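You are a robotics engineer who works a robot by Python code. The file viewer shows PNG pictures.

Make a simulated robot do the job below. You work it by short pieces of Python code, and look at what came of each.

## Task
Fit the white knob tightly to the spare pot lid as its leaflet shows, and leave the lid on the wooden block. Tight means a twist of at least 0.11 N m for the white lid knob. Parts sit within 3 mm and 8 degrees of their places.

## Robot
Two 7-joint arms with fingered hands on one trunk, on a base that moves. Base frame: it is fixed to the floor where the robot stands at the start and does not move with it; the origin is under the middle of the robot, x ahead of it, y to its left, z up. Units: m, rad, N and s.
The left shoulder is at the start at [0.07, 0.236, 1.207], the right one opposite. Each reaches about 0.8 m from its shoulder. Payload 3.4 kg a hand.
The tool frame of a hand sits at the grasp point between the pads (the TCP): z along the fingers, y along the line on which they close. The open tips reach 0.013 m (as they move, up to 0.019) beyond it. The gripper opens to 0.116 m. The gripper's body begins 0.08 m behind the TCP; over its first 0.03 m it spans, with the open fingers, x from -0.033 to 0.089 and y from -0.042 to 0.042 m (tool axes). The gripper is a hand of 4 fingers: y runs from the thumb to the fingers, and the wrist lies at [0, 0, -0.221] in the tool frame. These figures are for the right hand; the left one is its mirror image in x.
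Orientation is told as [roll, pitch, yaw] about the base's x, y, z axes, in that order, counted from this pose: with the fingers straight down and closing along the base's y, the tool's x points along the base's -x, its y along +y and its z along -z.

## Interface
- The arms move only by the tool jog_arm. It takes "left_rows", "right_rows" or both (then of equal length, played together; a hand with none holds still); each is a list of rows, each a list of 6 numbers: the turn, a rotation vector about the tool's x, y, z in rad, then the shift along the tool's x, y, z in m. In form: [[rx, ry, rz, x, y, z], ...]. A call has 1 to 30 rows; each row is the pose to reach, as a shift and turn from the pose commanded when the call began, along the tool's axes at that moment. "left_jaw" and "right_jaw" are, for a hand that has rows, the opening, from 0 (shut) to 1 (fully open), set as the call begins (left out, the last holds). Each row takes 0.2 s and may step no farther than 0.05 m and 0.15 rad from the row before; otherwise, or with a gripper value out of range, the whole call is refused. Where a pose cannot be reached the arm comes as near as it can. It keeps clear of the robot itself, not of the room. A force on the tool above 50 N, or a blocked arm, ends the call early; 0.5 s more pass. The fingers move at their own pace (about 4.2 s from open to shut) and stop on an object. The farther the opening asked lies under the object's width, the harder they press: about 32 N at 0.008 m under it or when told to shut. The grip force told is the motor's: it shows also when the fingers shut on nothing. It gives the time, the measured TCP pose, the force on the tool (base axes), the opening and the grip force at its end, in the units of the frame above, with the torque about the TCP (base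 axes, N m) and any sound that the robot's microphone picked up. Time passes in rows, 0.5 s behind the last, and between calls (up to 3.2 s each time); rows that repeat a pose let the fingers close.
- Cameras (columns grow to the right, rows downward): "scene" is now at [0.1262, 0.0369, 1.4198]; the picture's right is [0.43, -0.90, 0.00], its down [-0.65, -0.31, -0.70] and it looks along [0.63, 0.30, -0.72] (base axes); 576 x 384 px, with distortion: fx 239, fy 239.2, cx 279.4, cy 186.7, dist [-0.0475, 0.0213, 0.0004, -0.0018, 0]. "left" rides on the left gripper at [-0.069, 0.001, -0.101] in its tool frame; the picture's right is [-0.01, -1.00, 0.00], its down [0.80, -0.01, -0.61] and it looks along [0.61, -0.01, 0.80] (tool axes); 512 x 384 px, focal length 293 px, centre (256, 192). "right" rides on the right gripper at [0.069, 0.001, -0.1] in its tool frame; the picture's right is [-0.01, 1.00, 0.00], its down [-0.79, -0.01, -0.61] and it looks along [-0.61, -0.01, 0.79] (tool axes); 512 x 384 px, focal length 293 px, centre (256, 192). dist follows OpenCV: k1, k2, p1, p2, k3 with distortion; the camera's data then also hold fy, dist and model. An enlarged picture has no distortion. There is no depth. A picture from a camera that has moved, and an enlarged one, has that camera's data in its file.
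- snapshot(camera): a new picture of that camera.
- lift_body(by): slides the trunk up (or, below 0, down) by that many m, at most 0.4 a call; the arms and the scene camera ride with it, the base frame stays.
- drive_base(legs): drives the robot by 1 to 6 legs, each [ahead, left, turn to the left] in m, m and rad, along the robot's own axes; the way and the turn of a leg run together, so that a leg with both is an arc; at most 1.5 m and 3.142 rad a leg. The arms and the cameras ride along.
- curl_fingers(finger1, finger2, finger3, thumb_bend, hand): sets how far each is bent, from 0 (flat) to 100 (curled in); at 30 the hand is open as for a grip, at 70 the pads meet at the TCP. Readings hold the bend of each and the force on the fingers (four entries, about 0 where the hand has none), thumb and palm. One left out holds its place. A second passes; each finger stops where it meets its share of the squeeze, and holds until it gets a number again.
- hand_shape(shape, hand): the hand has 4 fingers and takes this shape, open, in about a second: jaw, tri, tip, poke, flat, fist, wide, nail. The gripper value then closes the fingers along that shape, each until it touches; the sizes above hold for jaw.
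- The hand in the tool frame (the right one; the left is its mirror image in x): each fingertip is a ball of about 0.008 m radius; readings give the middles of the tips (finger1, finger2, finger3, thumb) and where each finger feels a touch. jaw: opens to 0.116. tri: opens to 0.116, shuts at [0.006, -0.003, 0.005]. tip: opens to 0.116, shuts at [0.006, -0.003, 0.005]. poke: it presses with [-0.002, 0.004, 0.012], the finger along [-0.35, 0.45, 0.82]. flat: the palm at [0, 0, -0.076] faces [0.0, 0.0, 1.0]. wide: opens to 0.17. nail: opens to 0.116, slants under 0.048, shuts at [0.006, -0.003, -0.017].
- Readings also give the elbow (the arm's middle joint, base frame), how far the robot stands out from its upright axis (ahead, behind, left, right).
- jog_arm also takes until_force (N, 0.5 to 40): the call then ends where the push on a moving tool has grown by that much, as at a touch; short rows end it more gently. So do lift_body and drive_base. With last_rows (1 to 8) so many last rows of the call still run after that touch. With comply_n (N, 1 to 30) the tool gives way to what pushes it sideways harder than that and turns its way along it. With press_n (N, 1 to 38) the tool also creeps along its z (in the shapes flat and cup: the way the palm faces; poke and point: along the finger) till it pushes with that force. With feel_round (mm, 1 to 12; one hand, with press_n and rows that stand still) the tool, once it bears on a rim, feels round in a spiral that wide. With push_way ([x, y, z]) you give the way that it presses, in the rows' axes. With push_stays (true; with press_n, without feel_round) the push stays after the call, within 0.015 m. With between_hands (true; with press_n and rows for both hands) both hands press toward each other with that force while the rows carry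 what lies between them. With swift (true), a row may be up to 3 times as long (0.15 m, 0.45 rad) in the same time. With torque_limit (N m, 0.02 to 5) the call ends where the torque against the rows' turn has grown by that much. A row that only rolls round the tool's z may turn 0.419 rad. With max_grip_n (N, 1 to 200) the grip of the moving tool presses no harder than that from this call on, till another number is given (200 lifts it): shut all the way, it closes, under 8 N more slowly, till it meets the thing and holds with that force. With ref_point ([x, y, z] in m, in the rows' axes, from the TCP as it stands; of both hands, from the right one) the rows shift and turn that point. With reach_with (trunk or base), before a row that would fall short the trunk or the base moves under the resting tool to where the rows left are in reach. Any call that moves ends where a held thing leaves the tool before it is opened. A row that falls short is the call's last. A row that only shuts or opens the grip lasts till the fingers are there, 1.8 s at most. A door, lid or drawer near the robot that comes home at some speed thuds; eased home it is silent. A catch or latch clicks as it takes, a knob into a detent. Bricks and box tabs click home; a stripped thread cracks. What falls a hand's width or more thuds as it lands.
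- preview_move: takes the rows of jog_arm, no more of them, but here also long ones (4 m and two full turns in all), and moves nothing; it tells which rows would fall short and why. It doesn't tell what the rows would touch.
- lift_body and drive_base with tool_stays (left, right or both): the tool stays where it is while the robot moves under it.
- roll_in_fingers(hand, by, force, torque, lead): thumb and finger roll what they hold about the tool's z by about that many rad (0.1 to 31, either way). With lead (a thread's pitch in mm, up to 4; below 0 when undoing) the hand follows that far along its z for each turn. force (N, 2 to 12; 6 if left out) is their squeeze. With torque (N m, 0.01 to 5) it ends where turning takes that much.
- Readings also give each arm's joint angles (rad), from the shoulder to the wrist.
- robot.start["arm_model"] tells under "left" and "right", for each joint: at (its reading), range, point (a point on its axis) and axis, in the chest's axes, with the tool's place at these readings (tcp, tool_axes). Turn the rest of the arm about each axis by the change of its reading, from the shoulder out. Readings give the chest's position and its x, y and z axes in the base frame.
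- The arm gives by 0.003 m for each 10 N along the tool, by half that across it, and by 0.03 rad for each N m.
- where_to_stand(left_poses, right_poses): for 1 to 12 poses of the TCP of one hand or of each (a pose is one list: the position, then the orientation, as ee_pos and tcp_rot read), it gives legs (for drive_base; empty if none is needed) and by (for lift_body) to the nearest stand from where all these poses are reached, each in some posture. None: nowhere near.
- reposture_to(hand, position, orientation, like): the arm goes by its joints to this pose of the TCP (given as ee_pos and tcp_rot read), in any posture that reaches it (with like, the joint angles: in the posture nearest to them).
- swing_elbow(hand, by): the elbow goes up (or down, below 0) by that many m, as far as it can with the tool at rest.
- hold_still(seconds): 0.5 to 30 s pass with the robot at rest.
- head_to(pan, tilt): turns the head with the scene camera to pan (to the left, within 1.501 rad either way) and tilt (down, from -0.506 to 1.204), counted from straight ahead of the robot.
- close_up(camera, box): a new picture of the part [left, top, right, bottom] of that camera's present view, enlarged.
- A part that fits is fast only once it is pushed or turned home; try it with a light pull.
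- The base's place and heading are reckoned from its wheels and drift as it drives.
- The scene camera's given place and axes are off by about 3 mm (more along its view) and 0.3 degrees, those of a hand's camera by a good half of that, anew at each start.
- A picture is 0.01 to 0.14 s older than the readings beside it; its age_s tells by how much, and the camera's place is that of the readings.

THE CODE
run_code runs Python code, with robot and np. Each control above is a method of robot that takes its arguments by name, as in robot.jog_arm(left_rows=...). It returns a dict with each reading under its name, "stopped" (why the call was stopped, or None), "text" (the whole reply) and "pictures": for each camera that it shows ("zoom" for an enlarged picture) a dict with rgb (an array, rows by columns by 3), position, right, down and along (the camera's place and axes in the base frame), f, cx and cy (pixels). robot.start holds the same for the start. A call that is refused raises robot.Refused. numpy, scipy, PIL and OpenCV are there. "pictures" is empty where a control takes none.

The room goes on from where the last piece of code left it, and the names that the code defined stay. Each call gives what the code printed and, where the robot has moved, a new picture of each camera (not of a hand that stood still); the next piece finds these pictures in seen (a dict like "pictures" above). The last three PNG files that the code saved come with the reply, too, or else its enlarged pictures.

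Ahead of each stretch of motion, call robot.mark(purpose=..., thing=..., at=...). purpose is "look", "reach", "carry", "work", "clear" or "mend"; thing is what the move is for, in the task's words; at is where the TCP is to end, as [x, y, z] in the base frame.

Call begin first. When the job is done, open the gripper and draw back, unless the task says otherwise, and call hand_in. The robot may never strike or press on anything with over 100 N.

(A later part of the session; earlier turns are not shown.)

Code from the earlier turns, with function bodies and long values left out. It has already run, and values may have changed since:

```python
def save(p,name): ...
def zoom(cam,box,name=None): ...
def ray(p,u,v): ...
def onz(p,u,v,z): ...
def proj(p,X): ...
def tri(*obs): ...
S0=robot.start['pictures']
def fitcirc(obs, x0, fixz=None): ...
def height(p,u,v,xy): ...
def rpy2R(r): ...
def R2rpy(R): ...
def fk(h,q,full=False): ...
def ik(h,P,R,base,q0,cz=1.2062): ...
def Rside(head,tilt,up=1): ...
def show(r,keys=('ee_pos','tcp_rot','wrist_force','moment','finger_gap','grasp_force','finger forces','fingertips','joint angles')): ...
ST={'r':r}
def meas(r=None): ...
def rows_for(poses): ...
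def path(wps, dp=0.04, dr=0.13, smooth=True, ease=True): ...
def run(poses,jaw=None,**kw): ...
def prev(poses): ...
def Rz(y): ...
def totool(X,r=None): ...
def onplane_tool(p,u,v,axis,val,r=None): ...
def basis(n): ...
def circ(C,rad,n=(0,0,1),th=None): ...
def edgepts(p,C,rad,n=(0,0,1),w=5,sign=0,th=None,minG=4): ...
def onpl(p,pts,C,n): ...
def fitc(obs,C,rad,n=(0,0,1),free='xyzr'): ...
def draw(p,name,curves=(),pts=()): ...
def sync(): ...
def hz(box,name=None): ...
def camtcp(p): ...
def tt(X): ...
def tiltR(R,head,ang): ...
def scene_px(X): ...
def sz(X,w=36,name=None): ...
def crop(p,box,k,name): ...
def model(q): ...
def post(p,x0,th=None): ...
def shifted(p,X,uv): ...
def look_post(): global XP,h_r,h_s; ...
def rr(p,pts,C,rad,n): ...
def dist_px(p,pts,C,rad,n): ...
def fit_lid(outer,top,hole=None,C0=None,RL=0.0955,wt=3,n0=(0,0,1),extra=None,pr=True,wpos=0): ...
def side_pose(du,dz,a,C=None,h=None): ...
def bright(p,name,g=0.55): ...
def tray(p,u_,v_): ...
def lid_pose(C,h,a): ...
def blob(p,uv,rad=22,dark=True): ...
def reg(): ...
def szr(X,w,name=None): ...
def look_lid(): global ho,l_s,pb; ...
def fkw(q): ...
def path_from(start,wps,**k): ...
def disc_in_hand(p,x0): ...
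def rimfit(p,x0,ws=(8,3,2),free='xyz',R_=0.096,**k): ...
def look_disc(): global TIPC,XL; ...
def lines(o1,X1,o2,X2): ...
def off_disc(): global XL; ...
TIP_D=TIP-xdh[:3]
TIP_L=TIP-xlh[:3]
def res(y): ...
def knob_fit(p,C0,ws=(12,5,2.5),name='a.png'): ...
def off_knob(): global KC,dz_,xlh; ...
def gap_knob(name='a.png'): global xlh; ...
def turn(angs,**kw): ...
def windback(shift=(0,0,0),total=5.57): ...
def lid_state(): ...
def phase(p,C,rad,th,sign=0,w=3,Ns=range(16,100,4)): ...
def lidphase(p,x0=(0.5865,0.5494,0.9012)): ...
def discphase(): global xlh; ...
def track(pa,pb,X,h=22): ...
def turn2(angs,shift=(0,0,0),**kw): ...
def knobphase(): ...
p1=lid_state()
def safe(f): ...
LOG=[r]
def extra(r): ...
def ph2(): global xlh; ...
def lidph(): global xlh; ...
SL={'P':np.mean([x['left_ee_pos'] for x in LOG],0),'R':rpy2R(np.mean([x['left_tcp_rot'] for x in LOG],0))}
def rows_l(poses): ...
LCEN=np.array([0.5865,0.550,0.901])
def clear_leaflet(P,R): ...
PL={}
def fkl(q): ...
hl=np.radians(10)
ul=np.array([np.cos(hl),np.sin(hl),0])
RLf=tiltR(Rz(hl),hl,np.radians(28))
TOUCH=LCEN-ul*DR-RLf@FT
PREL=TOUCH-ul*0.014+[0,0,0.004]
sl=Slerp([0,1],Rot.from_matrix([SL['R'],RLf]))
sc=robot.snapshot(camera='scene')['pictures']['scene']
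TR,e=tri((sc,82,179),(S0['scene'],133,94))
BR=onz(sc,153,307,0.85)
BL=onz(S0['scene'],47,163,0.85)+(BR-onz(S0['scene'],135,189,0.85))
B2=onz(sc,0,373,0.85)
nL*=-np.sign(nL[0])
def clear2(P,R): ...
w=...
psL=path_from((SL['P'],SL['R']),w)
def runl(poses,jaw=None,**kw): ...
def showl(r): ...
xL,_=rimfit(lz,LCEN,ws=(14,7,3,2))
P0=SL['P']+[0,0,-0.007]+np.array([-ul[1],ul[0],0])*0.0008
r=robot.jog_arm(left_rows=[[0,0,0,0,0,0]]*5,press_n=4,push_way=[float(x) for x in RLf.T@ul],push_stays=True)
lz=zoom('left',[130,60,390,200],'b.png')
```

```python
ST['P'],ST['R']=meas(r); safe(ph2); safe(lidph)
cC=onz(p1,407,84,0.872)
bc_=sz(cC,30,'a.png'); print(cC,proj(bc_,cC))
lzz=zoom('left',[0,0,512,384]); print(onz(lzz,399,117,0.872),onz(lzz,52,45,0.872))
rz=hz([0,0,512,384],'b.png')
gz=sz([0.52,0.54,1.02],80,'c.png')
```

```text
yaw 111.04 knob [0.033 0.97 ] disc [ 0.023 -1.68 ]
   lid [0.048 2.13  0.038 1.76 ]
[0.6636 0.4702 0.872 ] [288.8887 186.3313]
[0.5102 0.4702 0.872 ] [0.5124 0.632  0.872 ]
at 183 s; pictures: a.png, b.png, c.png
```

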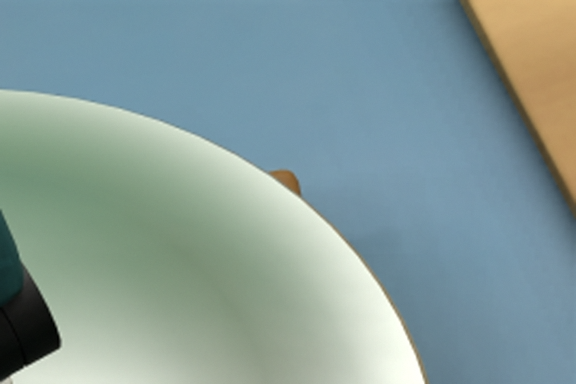

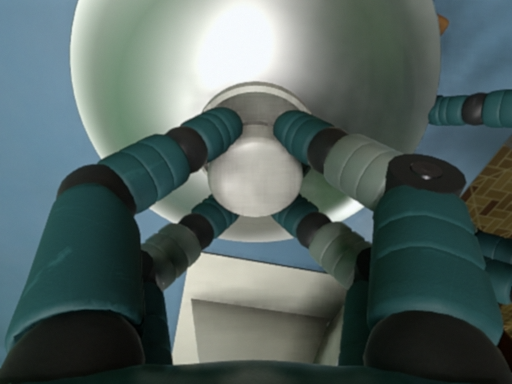

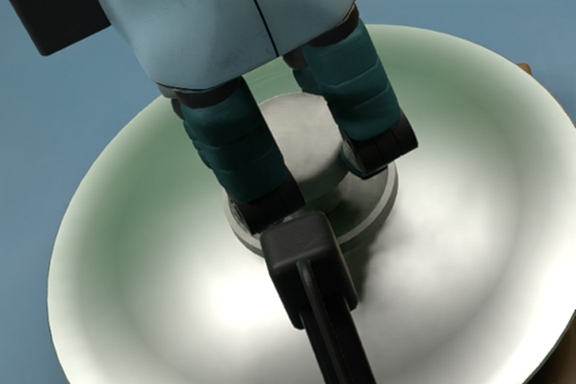

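```python
robot.mark(purpose='work',thing='white knob',at=[0.588,0.549,0.955])
for i in range(6):
    r=turn2([0.035]); LOG.append(r)
    print(r['stopped'],'R',r['right_wrist_force'],r['right_moment'],'L',r['left_wrist_force'],r['left_moment'],r['left_finger forces'],extra(r)[1:]); safe(ph2); safe(lidph)
    if r['stopped'] or r['right_moment'][2]>0.15: break
```

```text
None R [2.5, 0.8, 1.9] [0.08, 0.04, -0.21] L [-4.1, 0.1, -1.0] [0.0, 0.01, -0.06] [0.6, 0.0, 0.1, 0.0, 2.9, 0.1] []
   yaw 109.21 knob [ 0.039 -1.14 ] disc [ 0.024 -3.59 ]
   lid [ 0.046 -0.61   0.037 -0.09 ]
None R [2.4, 1.7, 1.9] [0.1, 0.02, -0.26] L [-3.4, 0.8, -1.6] [-0.01, -0.07, -0.07] [0.6, 0.0, 0.1, 0.1, 2.2, 0.1] []
   yaw 107.09 knob [ 0.034 -3.85 ] disc [0.025 1.05 ]
   lid [ 0.029 -2.33   0.034  2.07 ]
None R [3.2, 0.7, 1.0] [0.01, 0.01, -0.2] L [-5.0, -0.9, -1.2] [0.01, -0.02, -0.03] [1.0, 0.1, 0.0, 0.0, 4.1, 0.0] []
   yaw 105.08 knob [ 0.037 -5.33 ] disc [ 0.027 -0.69 ]
   lid [0.023 0.67  0.033 0.23 ]
None R [1.3, -1.3, 1.5] [-0.02, -0.01, -0.11] L [-3.0, -0.1, -1.0] [0.0, 0.0, -0.01] [0.5, 0.1, 0.0, 0.1, 2.2, 0.0] []
   yaw 103.25 knob [0.035 4.48 ] disc [ 0.025 -1.77 ]
   lid [ 0.058 -0.37   0.034 -0.77 ]
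None R [1.8, 1.2, 2.1] [0.01, 0.0, 0.0] L [-3.7, -1.4, -0.7] [-0.01, 0.02, -0.05] [0.9, 0.0, 0.1, 0.0, 3.1, 0.0] []
   yaw 101.13 knob [0.033 3.55 ] disc [ 0.024 -2.55 ]
   lid [ 0.112 -0.45   0.033 -1.63 ]
None R [2.9, 1.7, 1.5] [0.0, -0.03, 0.1] L [-4.3, -0.3, -0.5] [0.03, -0.01, -0.1] [0.6, 0.0, 0.0, 0.0, 3.9, 0.0] []
   yaw 99.29 knob [0.038 2.49 ] disc [ 0.025 -3.41 ]
   lid [ 0.058 -1.3    0.036 -2.35 ]
at 187 s; pictures: scene, right, a.png, b.png
```

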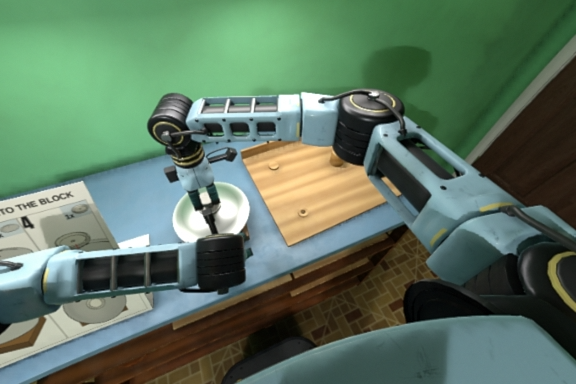

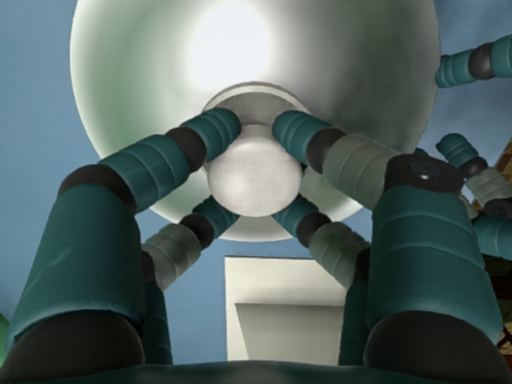

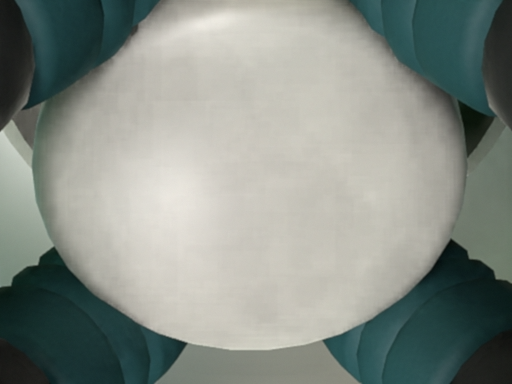

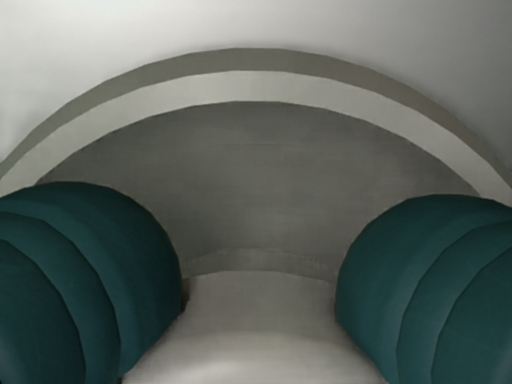

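```python
for i in range(4):
    r=turn2([0.03 if i==0 else 0.02]); LOG.append(r)
    print(r['stopped'],'R',r['right_wrist_force'],r['right_moment'],'L',r['left_wrist_force'],r['left_moment'],r['left_finger forces'],extra(r)[1:]); safe(ph2); safe(lidph)
    if r['stopped'] or r['right_moment'][2]>0.185: break
r=robot.hold_still(seconds=1.0); LOG.append(r); print('held',r['right_wrist_force'],r['right_moment'],extra(r)[1:]); safe(ph2); safe(lidph)
```

```text
None R [2.5, -0.4, 1.9] [-0.04, -0.01, 0.14] L [-4.1, -0.5, -1.3] [0.01, 0.02, -0.04] [0.7, 0.0, 0.0, 0.1, 3.3, 0.0] []
   yaw 97.63 knob [0.032 1.22 ] disc [0.025 3.02 ]
   lid [0.032 1.04  0.036 1.71 ]
None R [2.4, 0.4, 1.9] [0.03, -0.03, 0.15] L [-4.9, -0.3, -1.0] [0.02, 0.02, -0.1] [0.5, 0.0, 0.0, 0.0, 4.0, 0.1] []
   yaw 96.72 knob [0.035 0.47 ] disc [0.024 2.4  ]
   lid [ 0.053 -2.4    0.038  0.98 ]
None R [2.2, 1.1, 2.1] [0.03, -0.05, 0.07] L [-4.1, -0.8, -1.1] [0.03, -0.02, -0.11] [0.8, 0.0, 0.0, 0.1, 3.1, 0.1] []
   yaw 95.34 knob [ 0.026 -0.93 ] disc [0.026 1.   ]
   lid [ 0.043 -0.29   0.035 -0.47 ]
None R [1.5, 1.1, 1.9] [0.01, -0.06, 0.15] L [-4.3, 0.5, -0.9] [-0.01, 0.05, -0.05] [0.7, 0.1, 0.0, 0.1, 3.0, 0.0] []
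   yaw 94.25 knob [ 0.035 -0.77 ] disc [0.024 0.35 ]
   lid [ 0.023 -1.07   0.041 -1.36 ]
held [1.1, 0.6, 1.1] [0.01, -0.04, 0.14] []
   yaw 94.25 knob [ 0.037 -0.85 ] disc [0.025 0.22 ]
   lid [ 0.031 -1.1    0.033 -1.53 ]
at 192 s; pictures: scene, right, a.png, b.png
```

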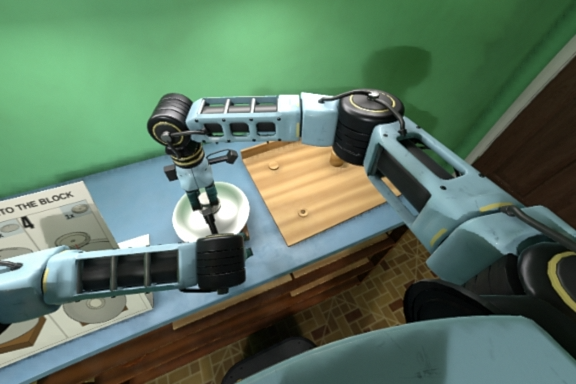

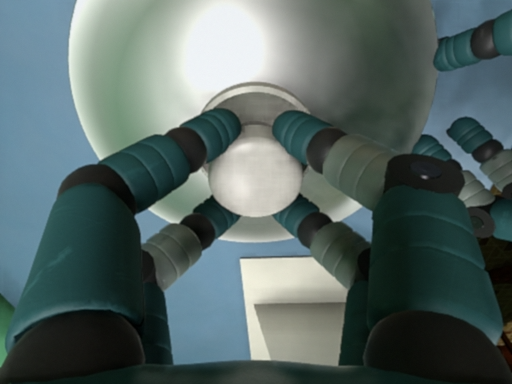

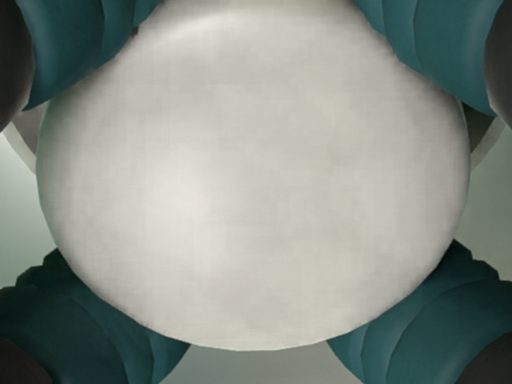

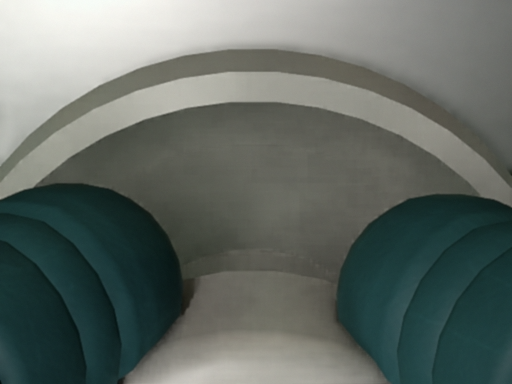

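```python
bc2=sz(cC,30,'a.png'); print('far corner moved',track(bc_,bc2,onz(bc_,290,176,0.872),12))
lz2=zoom('left',[0,0,512,384],'b.png')
for uv in ((395,112),(58,42)): print(track(lzz,lz2,onz(lzz,*uv,0.872),12))
p2=lid_state(); gap_knob('c.png')
```

```text
far corner moved [0.0024 0.0007 0.    ]
[ 0.0017 -0.0015  0.    ]
[-0.0001 -0.0024  0.    ]
lid [ 0.5877  0.5503  0.901   0.096  -0.0158 -0.0029] 0.040312206254993654
knob [0.5897 0.5473 0.9461] tool [-0.0005 -0.0001  0.0084] 0.04867984733611733
foot - tip [-0.0014  0.0006 -0.0138] foot over disc -0.0018652593197797662
at 192 s; pictures: a.png, b.png, c.png
```

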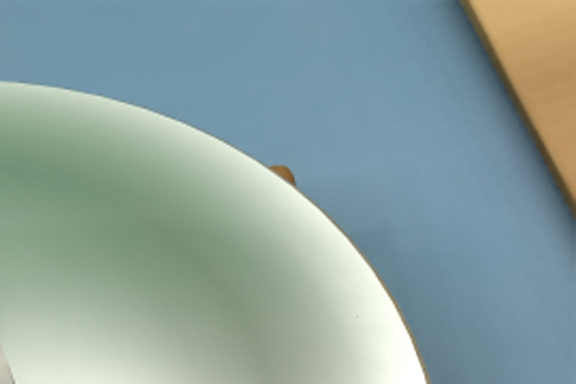

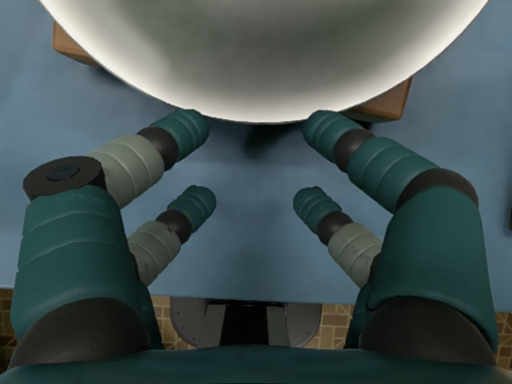

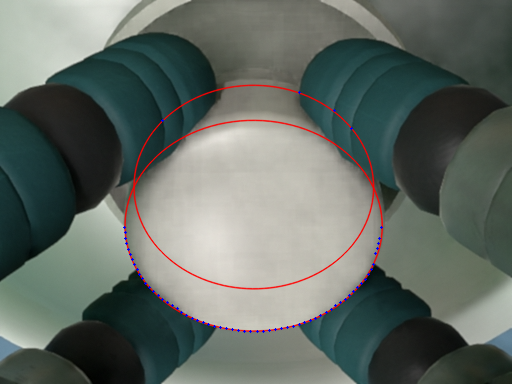

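```python
r=turn2([0.04,0.08,0.12]); LOG.append(r)
print(r['stopped'],'R',r['right_wrist_force'],r['right_moment'],'L',r['left_wrist_force'],extra(r)[1:]); safe(ph2); safe(lidph)
SL['P']=np.array(r['left_ee_pos'])
LEND=SL['P']-ul*0.055+[0,0,0.075]
psl=[(SL['P']-ul*0.006,RLf),(SL['P']-ul*0.02+[0,0,0.008],RLf),(SL['P']-ul*0.035+[0,0,0.032],tiltR(Rz(hl),hl,np.radians(22))),(SL['P']-ul*0.048+[0,0,0.06],tiltR(Rz(hl),hl,np.radians(15))),(LEND,tiltR(Rz(hl),hl,np.radians(10)))]
t=robot.preview_move(left_rows=rows_l(psl))['text'].split('\n')[0]; print(t)
if t.startswith('every'):
    robot.mark(purpose='clear',thing='spare pot lid',at=LEND.tolist())
    r=runl(psl); showl(r); ST['P'],ST['R']=meas(r)
    P0=ST['P'].copy(); Rr=ST['R']
    robot.mark(purpose='clear',thing='white knob',at=(P0+[0,-0.09,0.10]).tolist())
    r=run([(P0+d,Rr) for d in ([0,0,0],[0,0,0],[0,0,0.004],[0,0,0.022],[0,-0.008,0.052],[0,-0.035,0.08],[0,-0.07,0.095],[0,-0.09,0.10])],jaw=0.6); show(r); print(extra(r))
    p2=lid_state(); f1=sz([0.588,0.55,0.94],44,'a.png'); f2=hz([0,0,512,384],'b.png')
```

```text
None R [0.8, -1.0, 2.0] [0.01, -0.06, 0.1] L [-3.0, -0.3, -0.5] []
   yaw 87.61 knob [0.028 4.17 ] disc [0.026 1.16 ]
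   lid [ 0.016 -1.22   0.036  1.62 ]
every row is in reach
stopped None ["left joints allow a turn about the tool's z of: [3.316, -2.793]"]
   ee_pos [0.4224, 0.5234, 0.9699] | [0.5898, 0.5468, 0.9544]
   tcp_rot [0.001, -0.171, 0.172] | [-0.007, 0.003, 1.527]
   wrist_force [0.7, 0.4, 0.7] | [1.1, 0.4, 1.0]
   mean force None | None
   moment [0.02, 0.02, 0.0] | [0.02, 0.0, 0.0]
   finger forces [0.0, 0.0, 0.0, 0.0, 0.0, 0.0] | [15.3, 13.8, 16.5, 0.1, 15.5, 0.0]
   touch None | 
   joint angles [1.386, 0.319, -1.513, 2.169, -1.883, 1.723, 0.284] | 
stopped: None | t 198.3
   ee_pos [0.5913, 0.4583, 1.056]
   tcp_rot [-0.007, 0.005, 1.527]
   wrist_force [-0.4, -0.4, -0.3]
   moment [-0.04, 0.0, -0.02]
   finger_gap 0.0687
   grasp_force 0.1
   finger forces [0.0, 0.0, 0.0, 0.0, 0.1, 0.0]
   fingertips [[0.019, 0.043, 0.0045], [-0.0195, 0.043, 0.0044], [-0.0192, -0.0428, 0.0039], [0.0181, -0.0428, 0.0037]]
   joint angles [1.623, 0.511, -1.431, 1.632, -1.524, 1.733, 1.307]
  * right joints allow a turn about the tool's z of [1.745, -4.189]
[]
lid [ 0.5951  0.5496  0.891   0.096  -0.0175 -0.0159] 0.05498810713313063
at 198 s; pictures: scene, right, left, c.png, a.png, b.png
```

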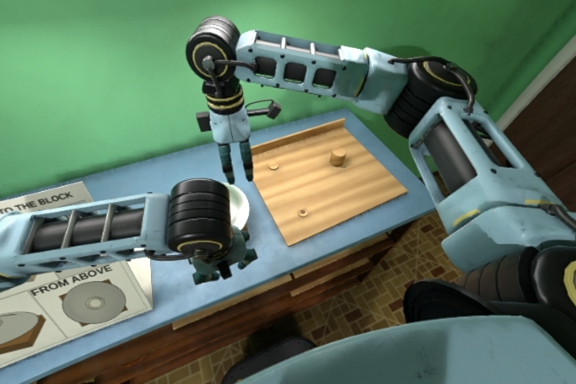

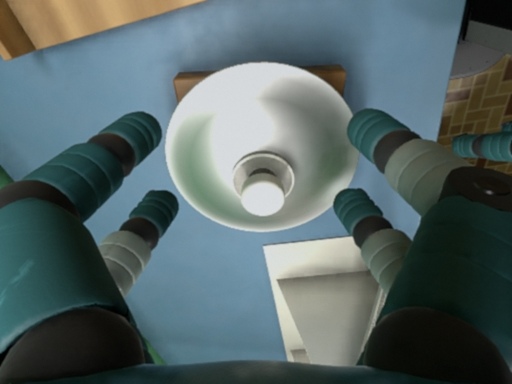

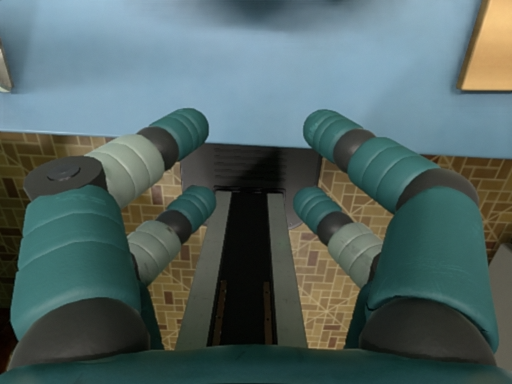

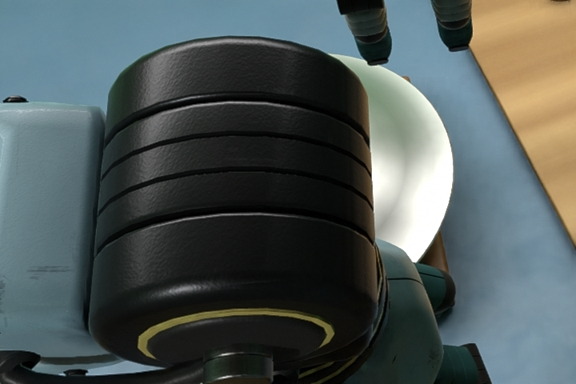

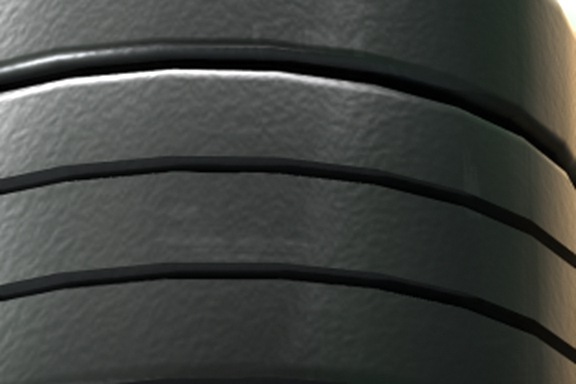

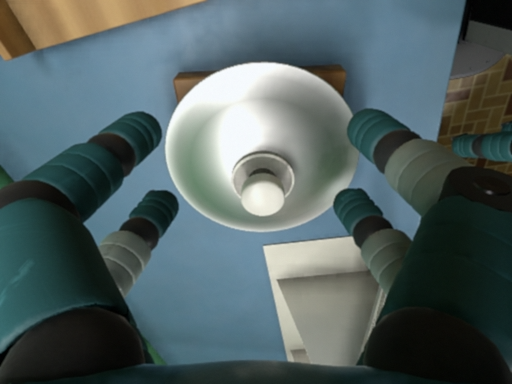

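```python
fz=hz([136,52,388,241]); x=np.array([0.588,0.55,0.902,0.096,0,0])
for w in (14,6,3,2):
    pts=edgepts(fz,x,0.096,n=(x[4],x[5],1),w=w,minG=4); x,e=fitc([(fz,pts)],x,0.096,n=(x[4],x[5],1),free='xyz' if w>3 else 'xyzab')
print('lid',x,e)
kz=hz([213,143,313,223],'b.png'); xd_,_=rimfit(kz,x[:3]+TIP_L-TIP_D,ws=(8,3,2),R_=0.029,sign=-1,free='xy'); print('disc - lid',xd_[:3]-x[:3])
Ck=knob_fit(kz,x[:3]+TIP_L+[0,0,0.0175-0.0123],ws=(9,4,2.5),name='c.png'); print('knob head - lid',Ck-x[:3])
bz=hz([160,50,360,125]); save(bz,'c.png')
draw(fz,'a.png',[circ(x,0.096,(x[4],x[5],1))])
c1,c2=onz(f2,173.5,80,x[2]-0.028),onz(f2,346.5,72,x[2]-0.028); print('block side',np.linalg.norm(c1-c2),'yaw',np.degrees(np.arctan2(*(c1-c2)[1::-1])),'centre',(c1+c2)/2+[0,0.08,0])
```

```text
lid [ 0.5892  0.5446  0.9015  0.096  -0.0012 -0.0003] 0.0077846590095944634
disc - lid [-0.0005 -0.0007  0.0321]
knob [0.589  0.5448 0.9477] tool [-0.0882  0.0054  0.1064] 0.06732178794025163
knob head - lid [-0.0003  0.0002  0.0461]
block side 0.16019326490533076 yaw -0.3290206206773199 centre [0.5883 0.5471 0.8735]
at 198 s; pictures: b.png, c.png, a.png
```

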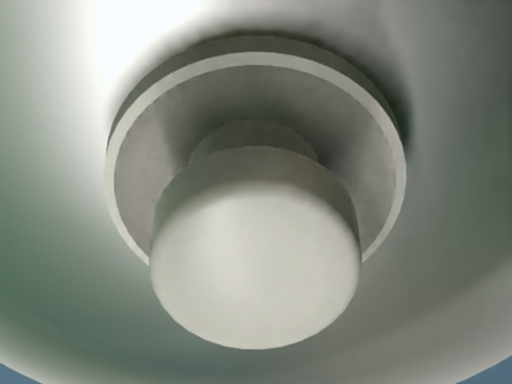

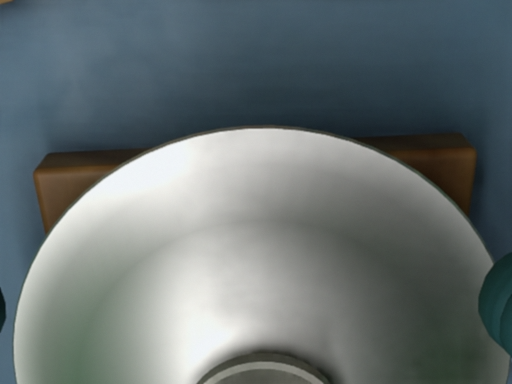

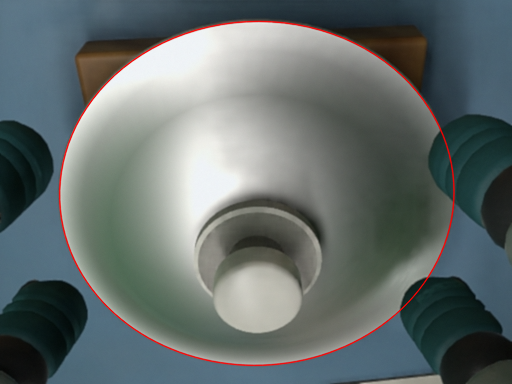

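Request:
hand_in()

```text
Handed in.
```

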